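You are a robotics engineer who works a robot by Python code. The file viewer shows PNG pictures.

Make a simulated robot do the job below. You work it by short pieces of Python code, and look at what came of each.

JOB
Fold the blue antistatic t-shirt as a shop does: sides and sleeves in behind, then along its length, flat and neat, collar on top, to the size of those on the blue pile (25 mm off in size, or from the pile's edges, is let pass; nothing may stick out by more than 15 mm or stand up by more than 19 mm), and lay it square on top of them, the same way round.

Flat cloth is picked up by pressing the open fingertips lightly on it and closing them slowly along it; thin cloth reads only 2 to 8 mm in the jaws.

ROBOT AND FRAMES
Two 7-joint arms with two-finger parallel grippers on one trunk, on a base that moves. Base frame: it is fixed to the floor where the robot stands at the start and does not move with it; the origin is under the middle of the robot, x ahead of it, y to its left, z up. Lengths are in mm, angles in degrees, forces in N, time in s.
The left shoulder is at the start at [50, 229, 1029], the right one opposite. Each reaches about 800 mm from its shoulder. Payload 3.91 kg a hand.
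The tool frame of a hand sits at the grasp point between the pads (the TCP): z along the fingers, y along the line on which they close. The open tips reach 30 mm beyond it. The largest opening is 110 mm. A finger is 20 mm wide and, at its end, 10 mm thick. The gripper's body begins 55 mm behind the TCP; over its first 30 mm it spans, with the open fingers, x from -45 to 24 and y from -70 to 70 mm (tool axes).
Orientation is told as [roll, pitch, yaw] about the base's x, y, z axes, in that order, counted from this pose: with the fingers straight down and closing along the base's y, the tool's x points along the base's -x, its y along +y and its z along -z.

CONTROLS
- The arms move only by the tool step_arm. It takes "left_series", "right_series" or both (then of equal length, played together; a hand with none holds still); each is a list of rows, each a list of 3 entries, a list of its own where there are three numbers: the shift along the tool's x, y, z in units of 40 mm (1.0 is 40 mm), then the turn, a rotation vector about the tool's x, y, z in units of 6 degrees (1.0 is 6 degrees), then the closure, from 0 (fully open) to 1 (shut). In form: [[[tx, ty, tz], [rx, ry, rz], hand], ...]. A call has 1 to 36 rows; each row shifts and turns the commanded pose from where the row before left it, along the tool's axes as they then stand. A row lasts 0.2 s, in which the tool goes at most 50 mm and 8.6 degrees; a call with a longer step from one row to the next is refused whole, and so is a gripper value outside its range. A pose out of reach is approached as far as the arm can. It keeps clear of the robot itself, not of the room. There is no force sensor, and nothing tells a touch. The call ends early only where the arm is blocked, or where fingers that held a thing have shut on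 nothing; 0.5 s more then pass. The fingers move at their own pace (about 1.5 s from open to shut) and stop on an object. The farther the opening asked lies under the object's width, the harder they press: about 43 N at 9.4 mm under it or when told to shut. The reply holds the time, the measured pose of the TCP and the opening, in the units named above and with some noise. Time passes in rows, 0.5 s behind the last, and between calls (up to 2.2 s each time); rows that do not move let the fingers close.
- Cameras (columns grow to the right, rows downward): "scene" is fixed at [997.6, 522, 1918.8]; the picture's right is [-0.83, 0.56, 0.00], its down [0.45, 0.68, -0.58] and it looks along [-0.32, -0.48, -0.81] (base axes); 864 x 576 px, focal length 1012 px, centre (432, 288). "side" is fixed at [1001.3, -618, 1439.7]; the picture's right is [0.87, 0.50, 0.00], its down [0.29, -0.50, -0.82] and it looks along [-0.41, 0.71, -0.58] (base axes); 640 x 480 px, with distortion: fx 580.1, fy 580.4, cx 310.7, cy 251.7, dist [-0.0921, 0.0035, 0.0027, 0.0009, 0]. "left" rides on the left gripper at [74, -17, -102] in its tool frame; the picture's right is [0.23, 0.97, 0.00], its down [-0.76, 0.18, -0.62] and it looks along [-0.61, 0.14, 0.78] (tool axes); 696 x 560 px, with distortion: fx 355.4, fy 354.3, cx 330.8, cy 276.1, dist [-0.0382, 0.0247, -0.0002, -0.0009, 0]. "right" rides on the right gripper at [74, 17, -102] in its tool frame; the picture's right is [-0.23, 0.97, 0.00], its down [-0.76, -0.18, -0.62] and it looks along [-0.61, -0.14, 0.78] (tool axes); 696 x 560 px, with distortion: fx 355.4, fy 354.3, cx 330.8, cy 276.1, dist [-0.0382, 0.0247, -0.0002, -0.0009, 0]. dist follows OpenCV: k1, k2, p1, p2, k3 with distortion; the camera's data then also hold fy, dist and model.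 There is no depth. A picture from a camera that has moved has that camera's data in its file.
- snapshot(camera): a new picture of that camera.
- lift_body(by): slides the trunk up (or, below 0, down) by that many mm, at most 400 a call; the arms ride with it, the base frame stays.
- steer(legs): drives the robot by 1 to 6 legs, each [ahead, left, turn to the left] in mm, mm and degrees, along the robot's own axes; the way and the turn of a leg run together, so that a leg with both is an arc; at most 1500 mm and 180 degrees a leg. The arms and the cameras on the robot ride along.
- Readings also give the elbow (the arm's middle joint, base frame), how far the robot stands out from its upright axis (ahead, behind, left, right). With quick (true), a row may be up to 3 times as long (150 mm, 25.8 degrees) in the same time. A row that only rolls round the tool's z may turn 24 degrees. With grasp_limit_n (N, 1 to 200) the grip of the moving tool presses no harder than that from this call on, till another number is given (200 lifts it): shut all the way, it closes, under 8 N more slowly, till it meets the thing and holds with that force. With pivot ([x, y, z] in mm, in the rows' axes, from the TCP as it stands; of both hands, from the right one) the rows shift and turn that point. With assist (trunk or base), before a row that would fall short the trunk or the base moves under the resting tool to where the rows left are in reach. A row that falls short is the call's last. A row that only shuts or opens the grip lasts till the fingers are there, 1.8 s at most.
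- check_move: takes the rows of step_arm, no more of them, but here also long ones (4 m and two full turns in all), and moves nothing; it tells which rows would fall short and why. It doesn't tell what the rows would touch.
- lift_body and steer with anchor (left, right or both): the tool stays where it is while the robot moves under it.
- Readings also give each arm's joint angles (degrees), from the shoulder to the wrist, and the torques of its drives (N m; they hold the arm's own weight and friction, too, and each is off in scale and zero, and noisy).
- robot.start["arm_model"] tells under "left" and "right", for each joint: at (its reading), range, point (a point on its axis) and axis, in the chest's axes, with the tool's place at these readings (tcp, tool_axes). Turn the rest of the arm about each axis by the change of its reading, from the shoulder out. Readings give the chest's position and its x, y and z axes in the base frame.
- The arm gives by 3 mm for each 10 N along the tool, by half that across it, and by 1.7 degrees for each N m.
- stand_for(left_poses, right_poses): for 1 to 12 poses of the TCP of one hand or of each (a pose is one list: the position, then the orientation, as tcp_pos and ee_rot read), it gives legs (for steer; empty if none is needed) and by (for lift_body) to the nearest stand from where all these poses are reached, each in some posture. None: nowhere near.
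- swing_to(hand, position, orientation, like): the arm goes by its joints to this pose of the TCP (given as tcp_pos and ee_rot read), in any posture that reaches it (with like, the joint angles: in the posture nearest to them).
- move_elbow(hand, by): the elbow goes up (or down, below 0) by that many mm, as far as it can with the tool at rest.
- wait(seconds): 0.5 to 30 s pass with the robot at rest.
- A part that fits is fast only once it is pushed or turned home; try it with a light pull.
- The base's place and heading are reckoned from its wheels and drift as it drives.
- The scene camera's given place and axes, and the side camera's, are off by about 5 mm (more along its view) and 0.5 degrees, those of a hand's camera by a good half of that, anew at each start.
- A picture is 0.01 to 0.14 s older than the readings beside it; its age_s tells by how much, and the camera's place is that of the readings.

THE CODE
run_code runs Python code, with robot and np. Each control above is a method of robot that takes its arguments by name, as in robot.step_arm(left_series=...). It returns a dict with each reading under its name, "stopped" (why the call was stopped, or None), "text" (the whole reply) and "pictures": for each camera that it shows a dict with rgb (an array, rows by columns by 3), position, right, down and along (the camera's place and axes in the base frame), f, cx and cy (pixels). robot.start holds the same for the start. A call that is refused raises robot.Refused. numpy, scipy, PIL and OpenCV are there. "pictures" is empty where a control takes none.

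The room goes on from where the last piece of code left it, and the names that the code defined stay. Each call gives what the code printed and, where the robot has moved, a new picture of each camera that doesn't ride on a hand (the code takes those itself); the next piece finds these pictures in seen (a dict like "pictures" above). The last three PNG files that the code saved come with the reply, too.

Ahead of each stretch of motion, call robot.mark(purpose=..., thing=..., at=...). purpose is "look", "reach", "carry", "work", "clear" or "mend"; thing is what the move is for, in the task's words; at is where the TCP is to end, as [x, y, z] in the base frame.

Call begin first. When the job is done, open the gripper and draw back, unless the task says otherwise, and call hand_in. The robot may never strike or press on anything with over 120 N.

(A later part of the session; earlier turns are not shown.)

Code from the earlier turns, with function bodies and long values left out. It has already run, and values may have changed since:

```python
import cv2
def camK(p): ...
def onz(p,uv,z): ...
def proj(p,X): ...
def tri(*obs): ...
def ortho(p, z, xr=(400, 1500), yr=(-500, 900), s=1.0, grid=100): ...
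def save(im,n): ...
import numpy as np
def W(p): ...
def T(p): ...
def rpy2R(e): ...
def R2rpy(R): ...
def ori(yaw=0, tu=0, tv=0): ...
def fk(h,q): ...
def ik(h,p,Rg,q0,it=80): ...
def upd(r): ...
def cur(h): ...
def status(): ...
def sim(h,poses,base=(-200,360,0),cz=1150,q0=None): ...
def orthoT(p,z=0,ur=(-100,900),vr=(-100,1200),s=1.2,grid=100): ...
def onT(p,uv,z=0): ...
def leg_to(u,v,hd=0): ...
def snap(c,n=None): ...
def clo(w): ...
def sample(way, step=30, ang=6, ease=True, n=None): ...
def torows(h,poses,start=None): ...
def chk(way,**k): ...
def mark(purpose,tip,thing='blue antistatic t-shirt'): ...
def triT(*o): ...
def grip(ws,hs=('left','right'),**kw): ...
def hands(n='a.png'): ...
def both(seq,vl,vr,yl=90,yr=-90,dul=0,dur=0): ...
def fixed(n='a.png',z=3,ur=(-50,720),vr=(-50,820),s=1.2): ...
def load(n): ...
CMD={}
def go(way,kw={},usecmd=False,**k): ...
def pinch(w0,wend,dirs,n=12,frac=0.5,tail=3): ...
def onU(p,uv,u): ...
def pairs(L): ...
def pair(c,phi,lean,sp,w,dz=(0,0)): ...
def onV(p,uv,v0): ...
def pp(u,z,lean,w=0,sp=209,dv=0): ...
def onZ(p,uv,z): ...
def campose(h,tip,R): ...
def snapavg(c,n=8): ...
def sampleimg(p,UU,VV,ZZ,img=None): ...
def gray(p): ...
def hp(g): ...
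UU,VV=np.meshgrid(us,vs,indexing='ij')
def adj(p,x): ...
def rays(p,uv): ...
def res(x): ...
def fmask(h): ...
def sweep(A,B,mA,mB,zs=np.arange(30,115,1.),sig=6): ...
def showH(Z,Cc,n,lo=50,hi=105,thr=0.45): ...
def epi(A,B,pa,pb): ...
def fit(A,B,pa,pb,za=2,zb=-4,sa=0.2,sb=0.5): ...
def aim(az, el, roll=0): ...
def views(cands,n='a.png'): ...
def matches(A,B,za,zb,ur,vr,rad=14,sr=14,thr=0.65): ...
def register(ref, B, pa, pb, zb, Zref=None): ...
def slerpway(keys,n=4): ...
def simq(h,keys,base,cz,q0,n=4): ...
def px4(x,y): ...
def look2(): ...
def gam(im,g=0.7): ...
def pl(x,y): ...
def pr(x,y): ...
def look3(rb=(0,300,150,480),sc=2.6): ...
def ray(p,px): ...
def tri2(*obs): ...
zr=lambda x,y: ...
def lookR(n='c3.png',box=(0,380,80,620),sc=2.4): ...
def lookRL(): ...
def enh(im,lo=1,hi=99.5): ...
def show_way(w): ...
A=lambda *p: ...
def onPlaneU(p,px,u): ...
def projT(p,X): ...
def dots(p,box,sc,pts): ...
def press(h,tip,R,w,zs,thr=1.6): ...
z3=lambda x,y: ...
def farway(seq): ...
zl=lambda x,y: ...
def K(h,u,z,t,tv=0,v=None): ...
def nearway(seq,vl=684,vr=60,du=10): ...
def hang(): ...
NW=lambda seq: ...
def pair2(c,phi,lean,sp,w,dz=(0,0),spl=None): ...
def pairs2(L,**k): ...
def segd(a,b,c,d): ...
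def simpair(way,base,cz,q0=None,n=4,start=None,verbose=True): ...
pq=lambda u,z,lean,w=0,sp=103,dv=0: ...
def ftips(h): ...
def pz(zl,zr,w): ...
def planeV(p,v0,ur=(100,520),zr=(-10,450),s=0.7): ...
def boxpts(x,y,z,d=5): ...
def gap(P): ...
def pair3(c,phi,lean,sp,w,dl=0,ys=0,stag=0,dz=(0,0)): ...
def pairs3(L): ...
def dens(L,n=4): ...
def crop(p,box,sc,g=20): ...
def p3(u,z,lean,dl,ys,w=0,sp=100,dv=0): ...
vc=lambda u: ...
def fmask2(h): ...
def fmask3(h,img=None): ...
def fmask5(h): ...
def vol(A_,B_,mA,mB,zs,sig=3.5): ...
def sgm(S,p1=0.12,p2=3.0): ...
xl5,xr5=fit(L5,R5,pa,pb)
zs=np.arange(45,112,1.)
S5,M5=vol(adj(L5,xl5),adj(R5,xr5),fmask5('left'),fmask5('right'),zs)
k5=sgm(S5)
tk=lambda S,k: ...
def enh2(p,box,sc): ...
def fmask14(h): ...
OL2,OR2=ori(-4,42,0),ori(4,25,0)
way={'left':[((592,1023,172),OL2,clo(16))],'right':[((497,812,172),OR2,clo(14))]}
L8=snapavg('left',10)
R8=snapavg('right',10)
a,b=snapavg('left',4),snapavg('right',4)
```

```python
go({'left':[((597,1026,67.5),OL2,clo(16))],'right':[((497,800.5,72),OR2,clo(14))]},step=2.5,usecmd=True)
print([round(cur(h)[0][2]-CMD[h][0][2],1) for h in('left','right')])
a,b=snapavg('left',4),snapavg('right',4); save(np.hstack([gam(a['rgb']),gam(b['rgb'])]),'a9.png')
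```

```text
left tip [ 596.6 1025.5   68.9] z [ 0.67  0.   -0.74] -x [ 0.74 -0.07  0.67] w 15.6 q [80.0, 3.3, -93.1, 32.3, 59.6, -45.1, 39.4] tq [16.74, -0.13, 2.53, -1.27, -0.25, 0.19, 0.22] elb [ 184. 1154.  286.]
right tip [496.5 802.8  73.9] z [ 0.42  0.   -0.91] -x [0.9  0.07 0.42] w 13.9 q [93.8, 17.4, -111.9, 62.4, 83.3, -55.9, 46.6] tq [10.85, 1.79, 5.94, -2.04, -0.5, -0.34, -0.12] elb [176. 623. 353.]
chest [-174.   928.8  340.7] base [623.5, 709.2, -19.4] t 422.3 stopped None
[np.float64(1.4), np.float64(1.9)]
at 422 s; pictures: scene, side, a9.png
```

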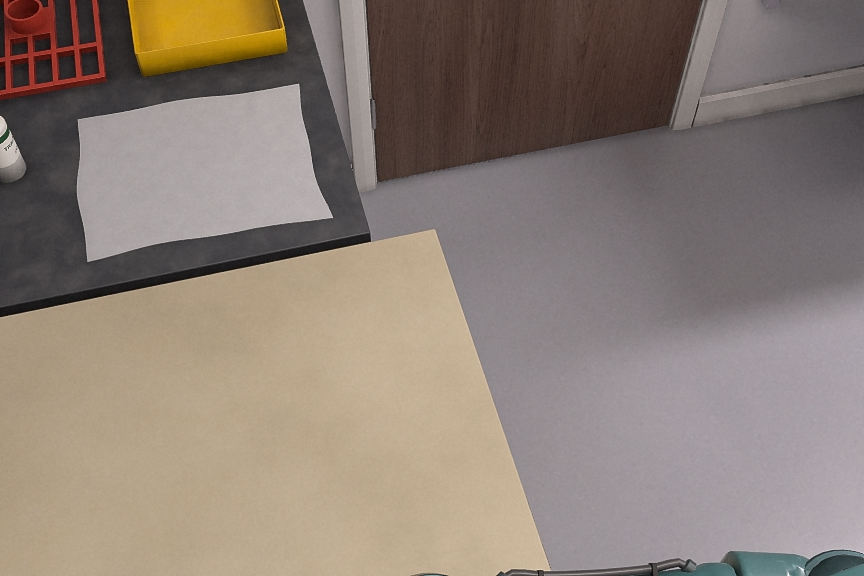

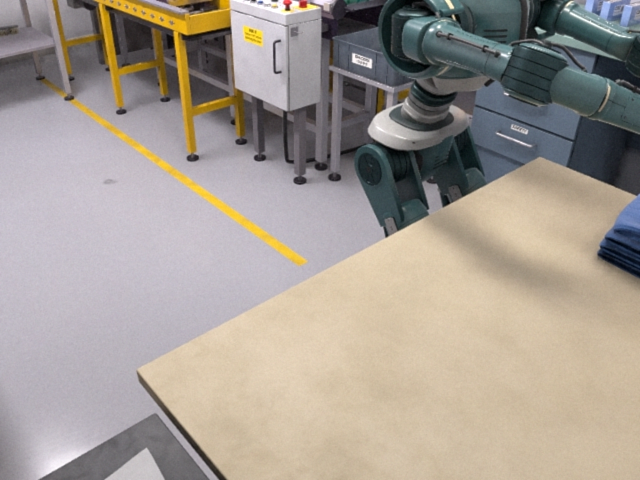

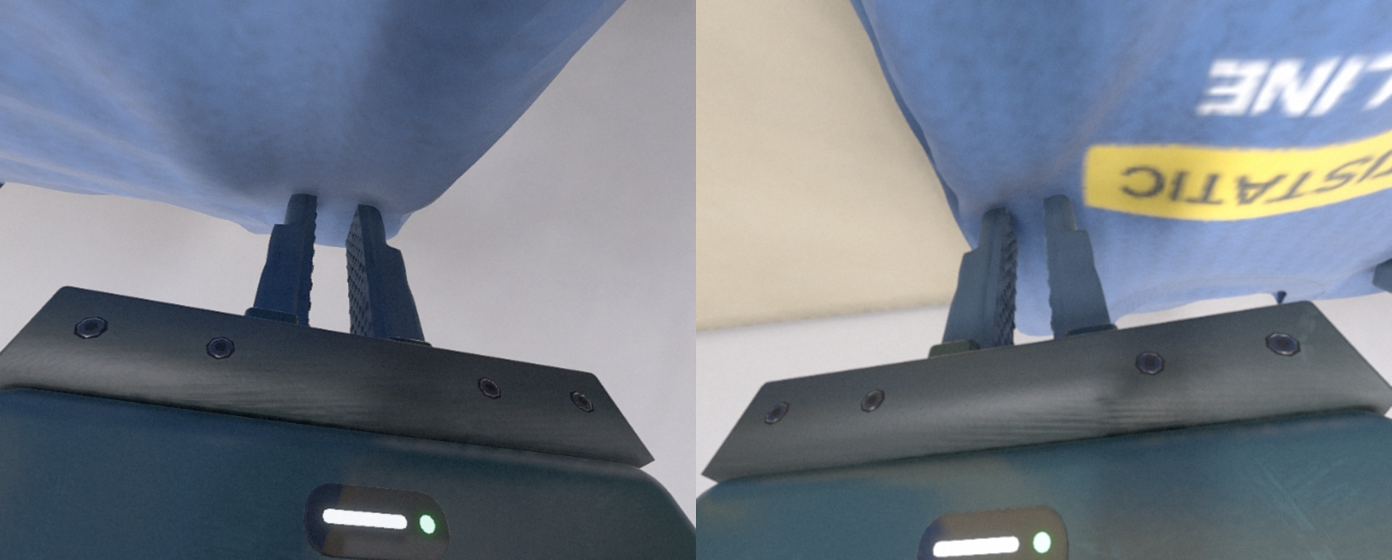

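```python
mark('clear',(592,1023,100))
go({'left':[((592,1023.3,99.5),OL2,clo(16))],'right':[((494,804,104),OR2,clo(14))]},step=10,usecmd=True)
L9=snapavg('left',10); R9=snapavg('right',10)
save(np.vstack([np.hstack([gam(L8['rgb'])[:300],gam(R8['rgb'])[:300]]),np.hstack([gam(L9['rgb'])[:300],gam(R9['rgb'])[:300]])]),'a10.png')
```

```text
left tip [ 592.5 1023.    99.2] z [ 0.67  0.   -0.74] -x [ 0.74 -0.07  0.67] w 15.5 q [83.1, 6.2, -92.4, 39.1, 58.9, -49.6, 41.8] tq [18.8, -1.15, 3.71, -1.63, -0.33, 0.45, 0.19] elb [ 185. 1170.  302.]
right tip [494.  804.6 103.5] z [ 0.42 -0.   -0.91] -x [0.9  0.07 0.42] w 13.8 q [97.6, 17.9, -112.1, 64.5, 85.6, -58.6, 46.7] tq [12.25, 0.63, 8.42, -2.27, -0.4, 0.28, -0.05] elb [174. 620. 372.]
chest [-173.2  928.9  340. ] base [623.5, 709.2, -19.4] t 423.8 stopped None
at 424 s; pictures: scene, side, a10.png
```

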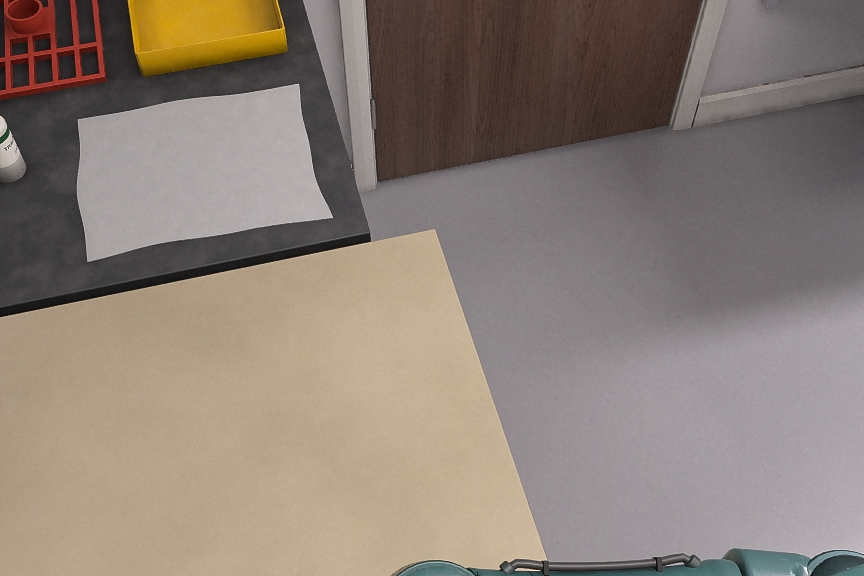

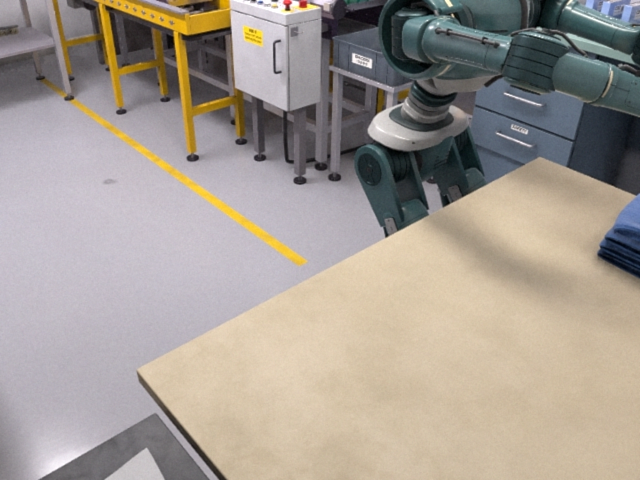

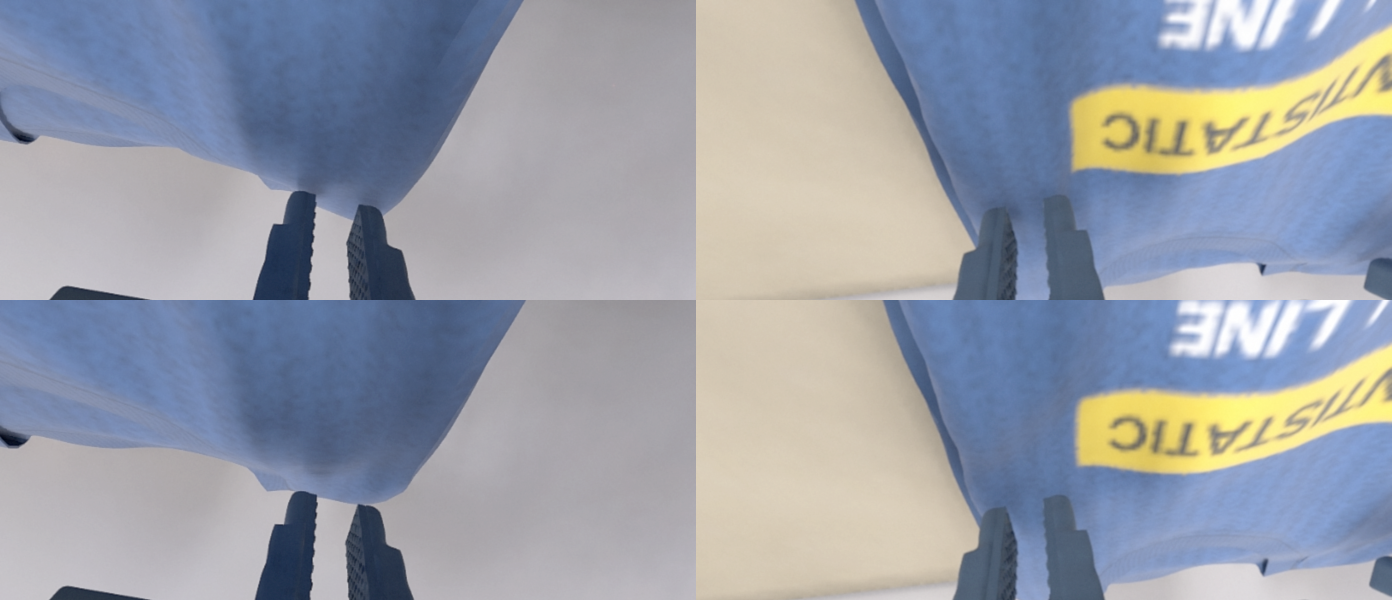

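```python
mark('clear',(320,912,250))
way={'left':[((560,1023,145),ori(-5,38,-1),clo(30)),((320,1022,250),ori(-15,13,-8),clo(110))],
     'right':[((470,804,145),ori(5,24,1),clo(30)),((320,802,250),ori(15,13,8),clo(110))]}
chk(way,step=26); go(way,step=26)
L10=snapavg('left',20); R10=snapavg('right',20)
pa,pb=matches(adj(L10,xl5),adj(R10,xr5),73,73,(310,650),(790,1050),sr=9); print(len(pa))
xl10,xr10=fit(L10,R10,pa,pb)
S10,M10=vol(adj(L10,xl10),adj(R10,xr10),fmask5('left'),fmask5('right'),zs); k10=sgm(S10)
save(np.hstack([showH(zs[k5],tk(S5,k5),None,thr=0.2),showH(zs[k10],tk(S10,k10),None,thr=0.2)]),'a11.png')
save(np.hstack([gam(orthoT(p,75,(260,720),(720,1120),0.6,50)) for p in(adj(L10,xl10),adj(R10,xr10))]),'b11.png')
save(np.hstack([enh2(L10,(0,320,60,410),2.6),enh2(R10,(0,320,240,610),2.6)]),'c11.png')
```

```text
14 rows: every row is in reach
left tip [ 319.9 1022.3  250.7] z [ 0.23 -0.14 -0.96] -x [ 0.94 -0.24  0.26] w 109.6 q [101.0, 34.3, -81.7, 99.6, 92.6, -90.1, 51.4] tq [13.98, -1.33, 5.78, -2.88, -0.2, 0.23, 0.2] elb [ 141. 1314.  393.]
right tip [320.  801.2 250.7] z [ 0.23  0.14 -0.96] -x [0.94 0.24 0.25] w 109.9 q [117.0, 38.5, -102.5, 100.8, 104.0, -77.4, 45.7] tq [9.07, -0.46, 9.48, -3.05, -0.12, 0.2, -0.03] elb [103. 520. 451.]
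chest [-173.4  928.9  339.1] base [623.5, 709.2, -19.4] t 427.2 stopped None
208
[ 0.05  0.07  0.27 -0.22 -0.02  3.96  0.01 -0.   -1.32  0.48  0.04 -8.42] 0.1261948892032276
at 427 s; pictures: scene, side, a11.png, b11.png, c11.png
```

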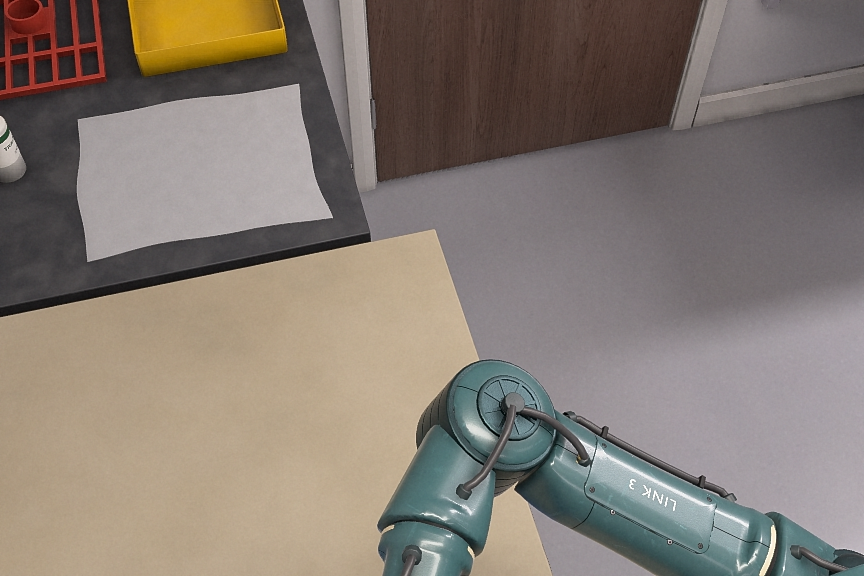

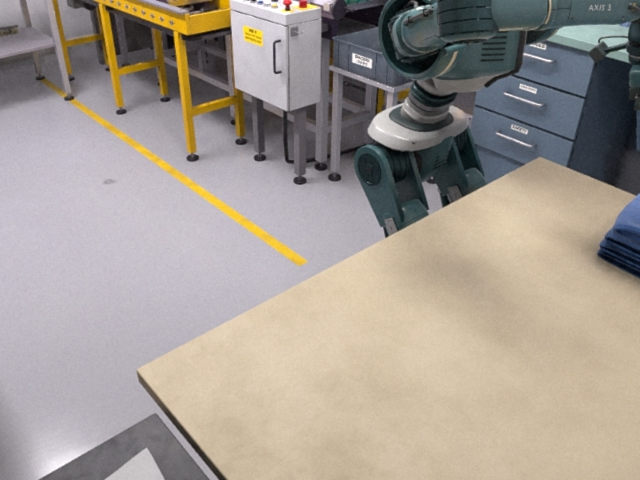

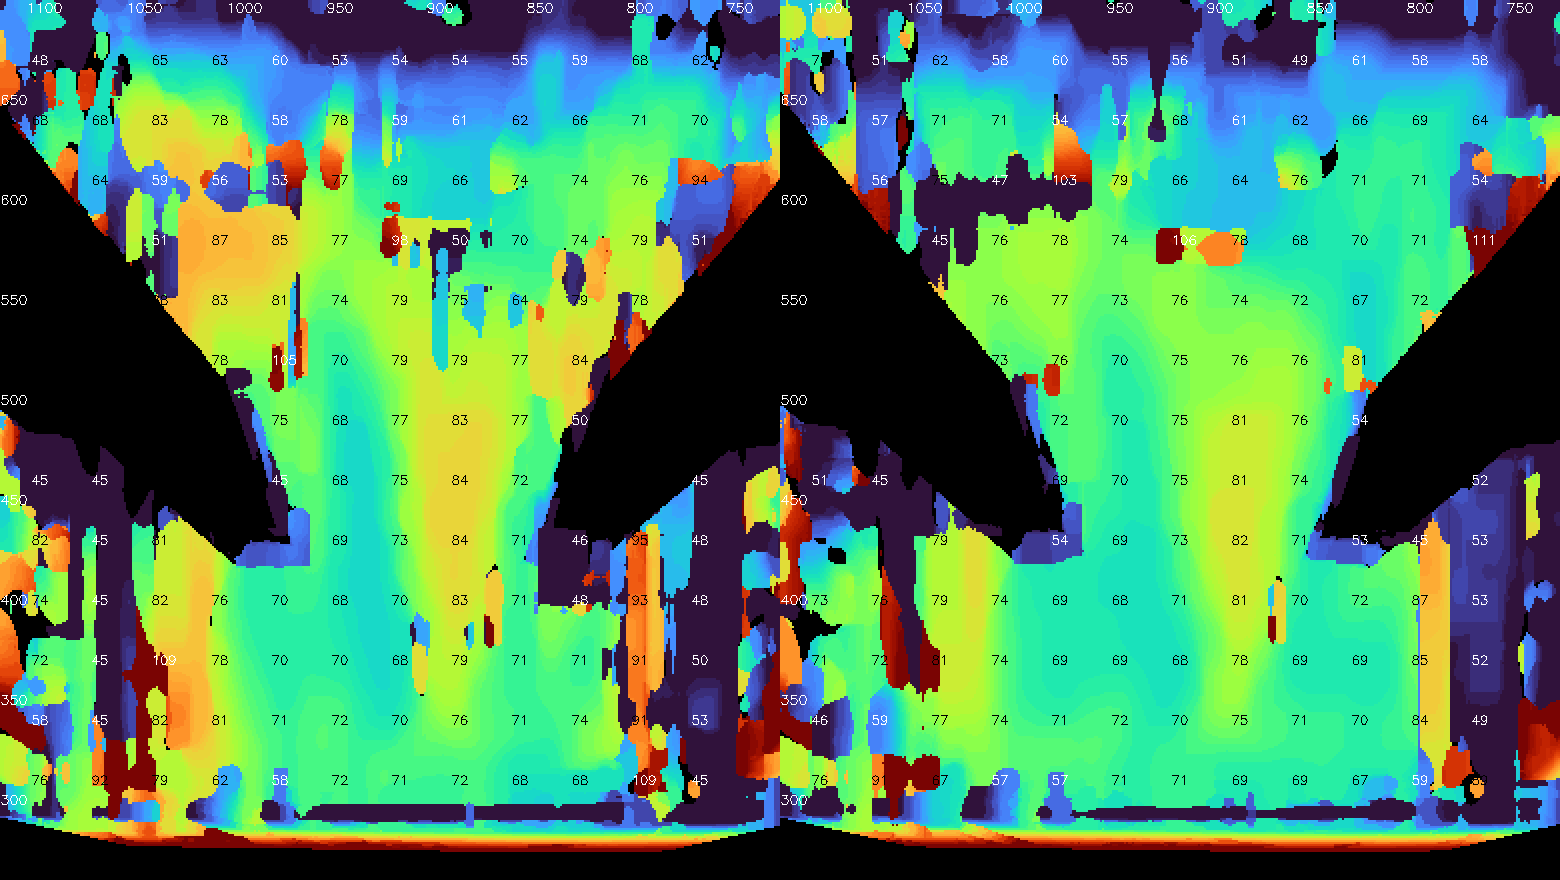

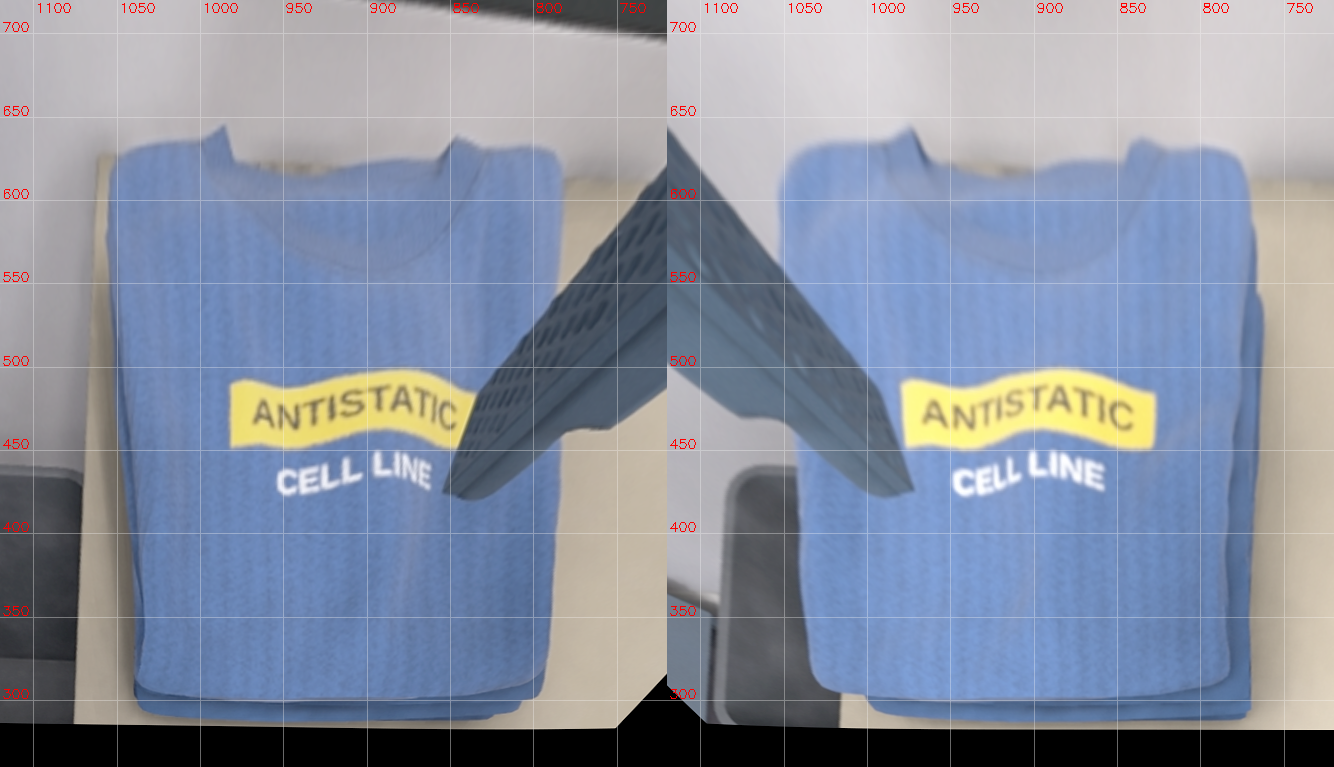

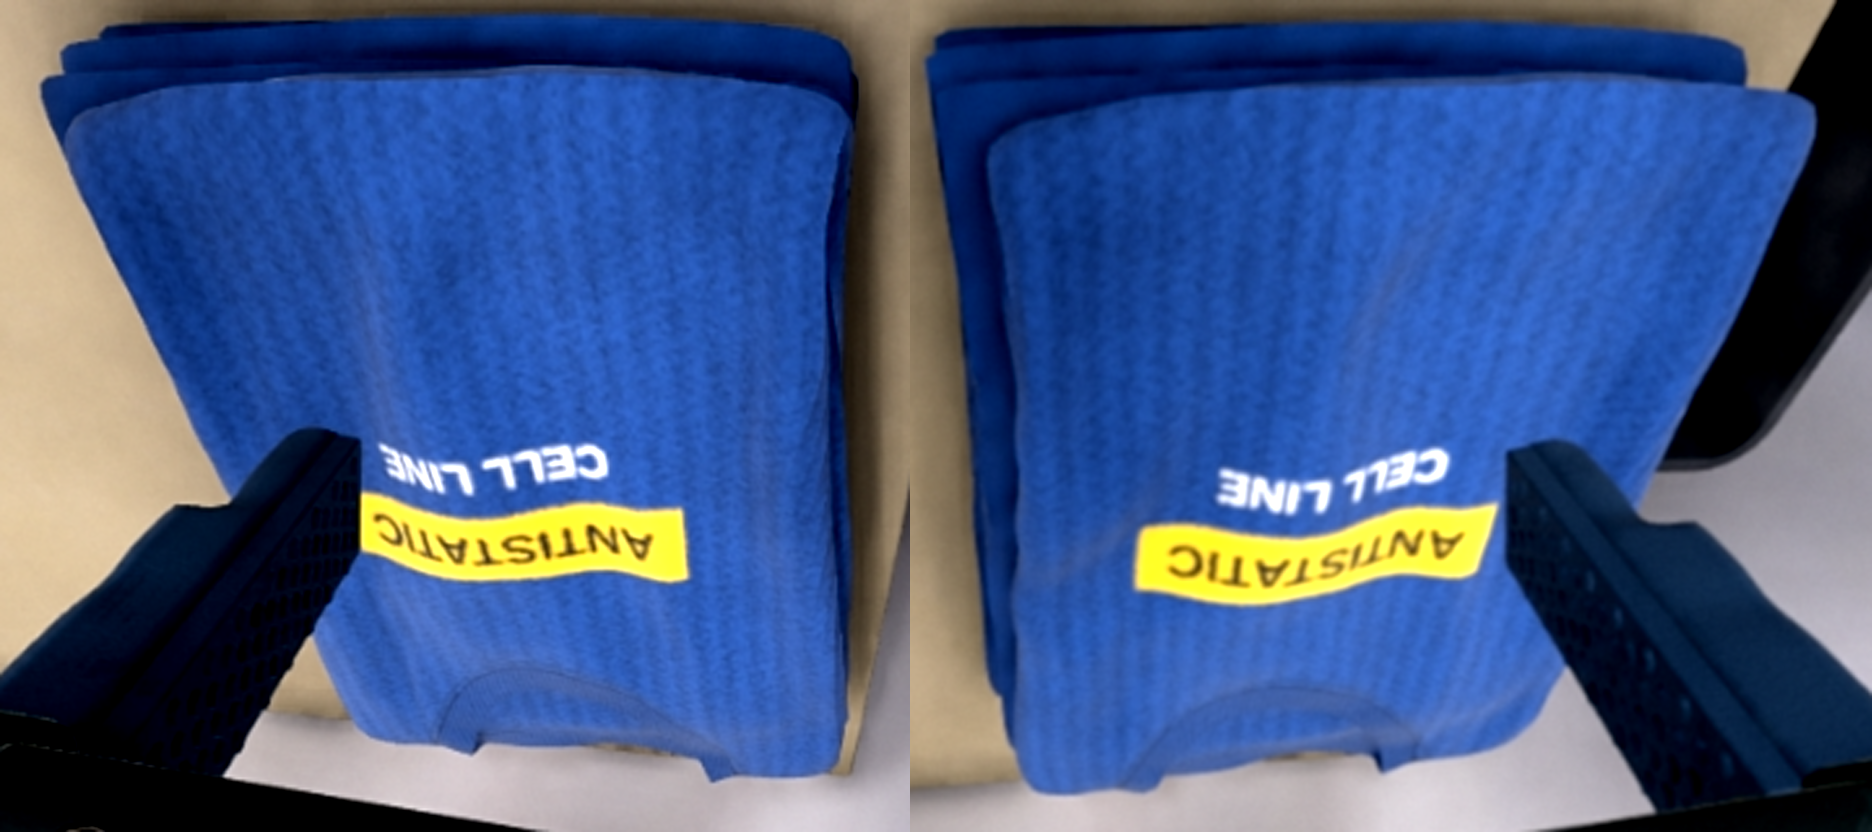

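```python
s=snapavg('side',4); c=snapavg('scene',4); P0=robot.start['pictures']
top=np.hstack([cv2.resize(P0['scene']['rgb'],None,fx=480/576,fy=480/576),P0['side']['rgb']])
bot=np.hstack([cv2.resize(c['rgb'],None,fx=480/576,fy=480/576),s['rgb']])
save(np.vstack([top,bot]),'f1.png')
save(np.hstack([crop(P0['side'],(180,290,580,640),6),crop(s,(180,290,580,640),6)]),'f2.png')
Zf=zs[k10]; Cf=tk(S10,k10); m=(Cf>0.45)&(UU>315)&(UU<625)&(VV>802)&(VV<1035)
print(np.percentile(Zf[m],[5,50,90,97]))
A_,B_=adj(L10,xl10),adj(R10,xr10)
print('collar tips',tri2((A_,(336,301)),(B_,(424,297))),tri2((A_,(242,290)),(B_,(334,305))))
status()
```

```text
[59. 72. 79. 82.]
collar tips (array([664.9, 987.3,  62.1]), [0.1, 0.1]) (array([648.8, 843.4,  68.4]), [0.7, 0.7])
left tip [ 319.9 1022.3  250.7] z [ 0.23 -0.14 -0.96] -x [ 0.94 -0.24  0.26] w 109.6 q [101.0, 34.3, -81.7, 99.6, 92.6, -90.1, 51.4] tq [13.98, -1.33, 5.78, -2.88, -0.2, 0.23, 0.2] elb [ 141. 1314.  393.]
right tip [320.  801.2 250.7] z [ 0.23  0.14 -0.96] -x [0.94 0.24 0.25] w 109.9 q [117.0, 38.5, -102.5, 100.8, 104.0, -77.4, 45.7] tq [9.07, -0.46, 9.48, -3.05, -0.12, 0.2, -0.03] elb [103. 520. 451.]
chest [-173.4  928.9  339.1] base [623.5, 709.2, -19.4] t 427.2 stopped None
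at 427 s; pictures: f1.png, f2.png
```

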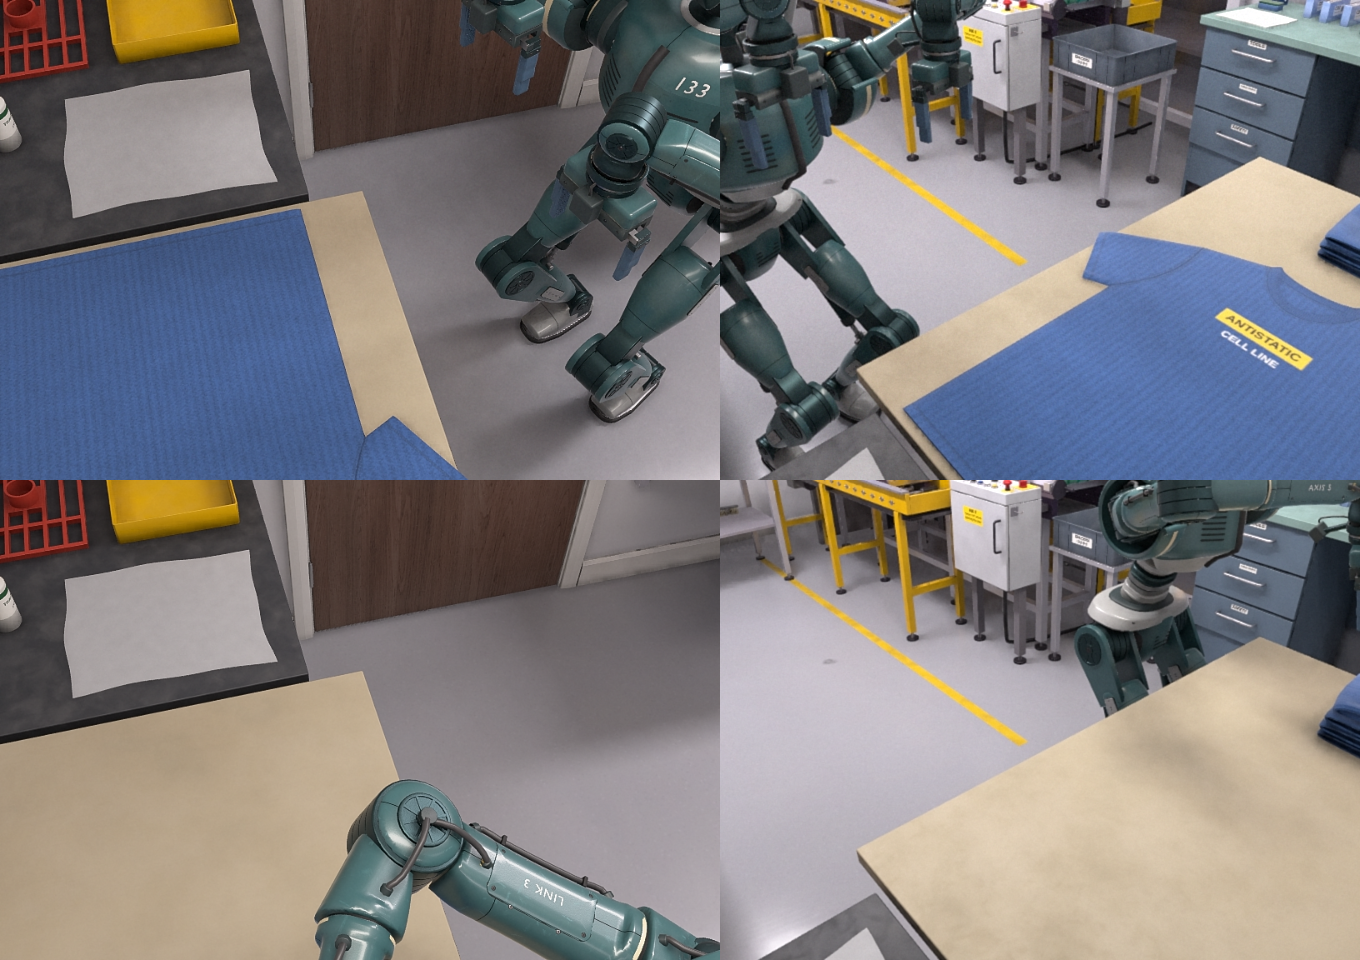

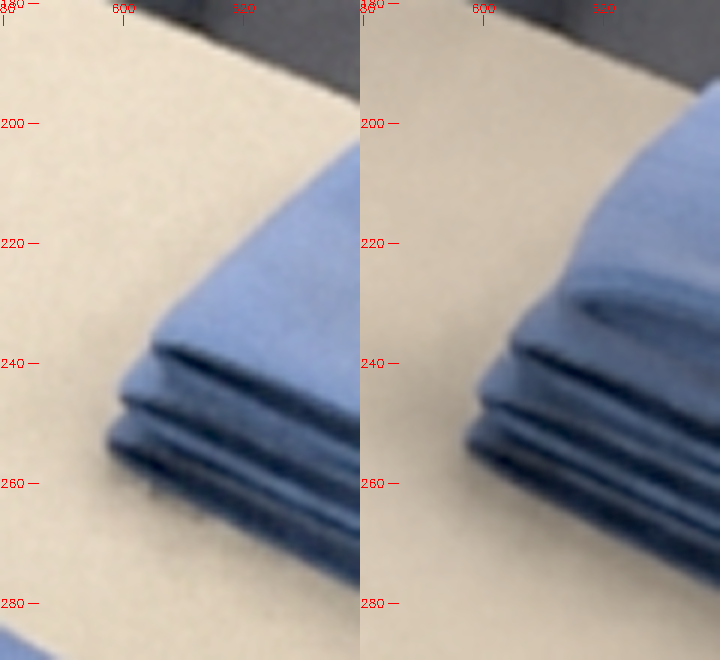

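Request:
hand_in()

```text
Handed in.
```

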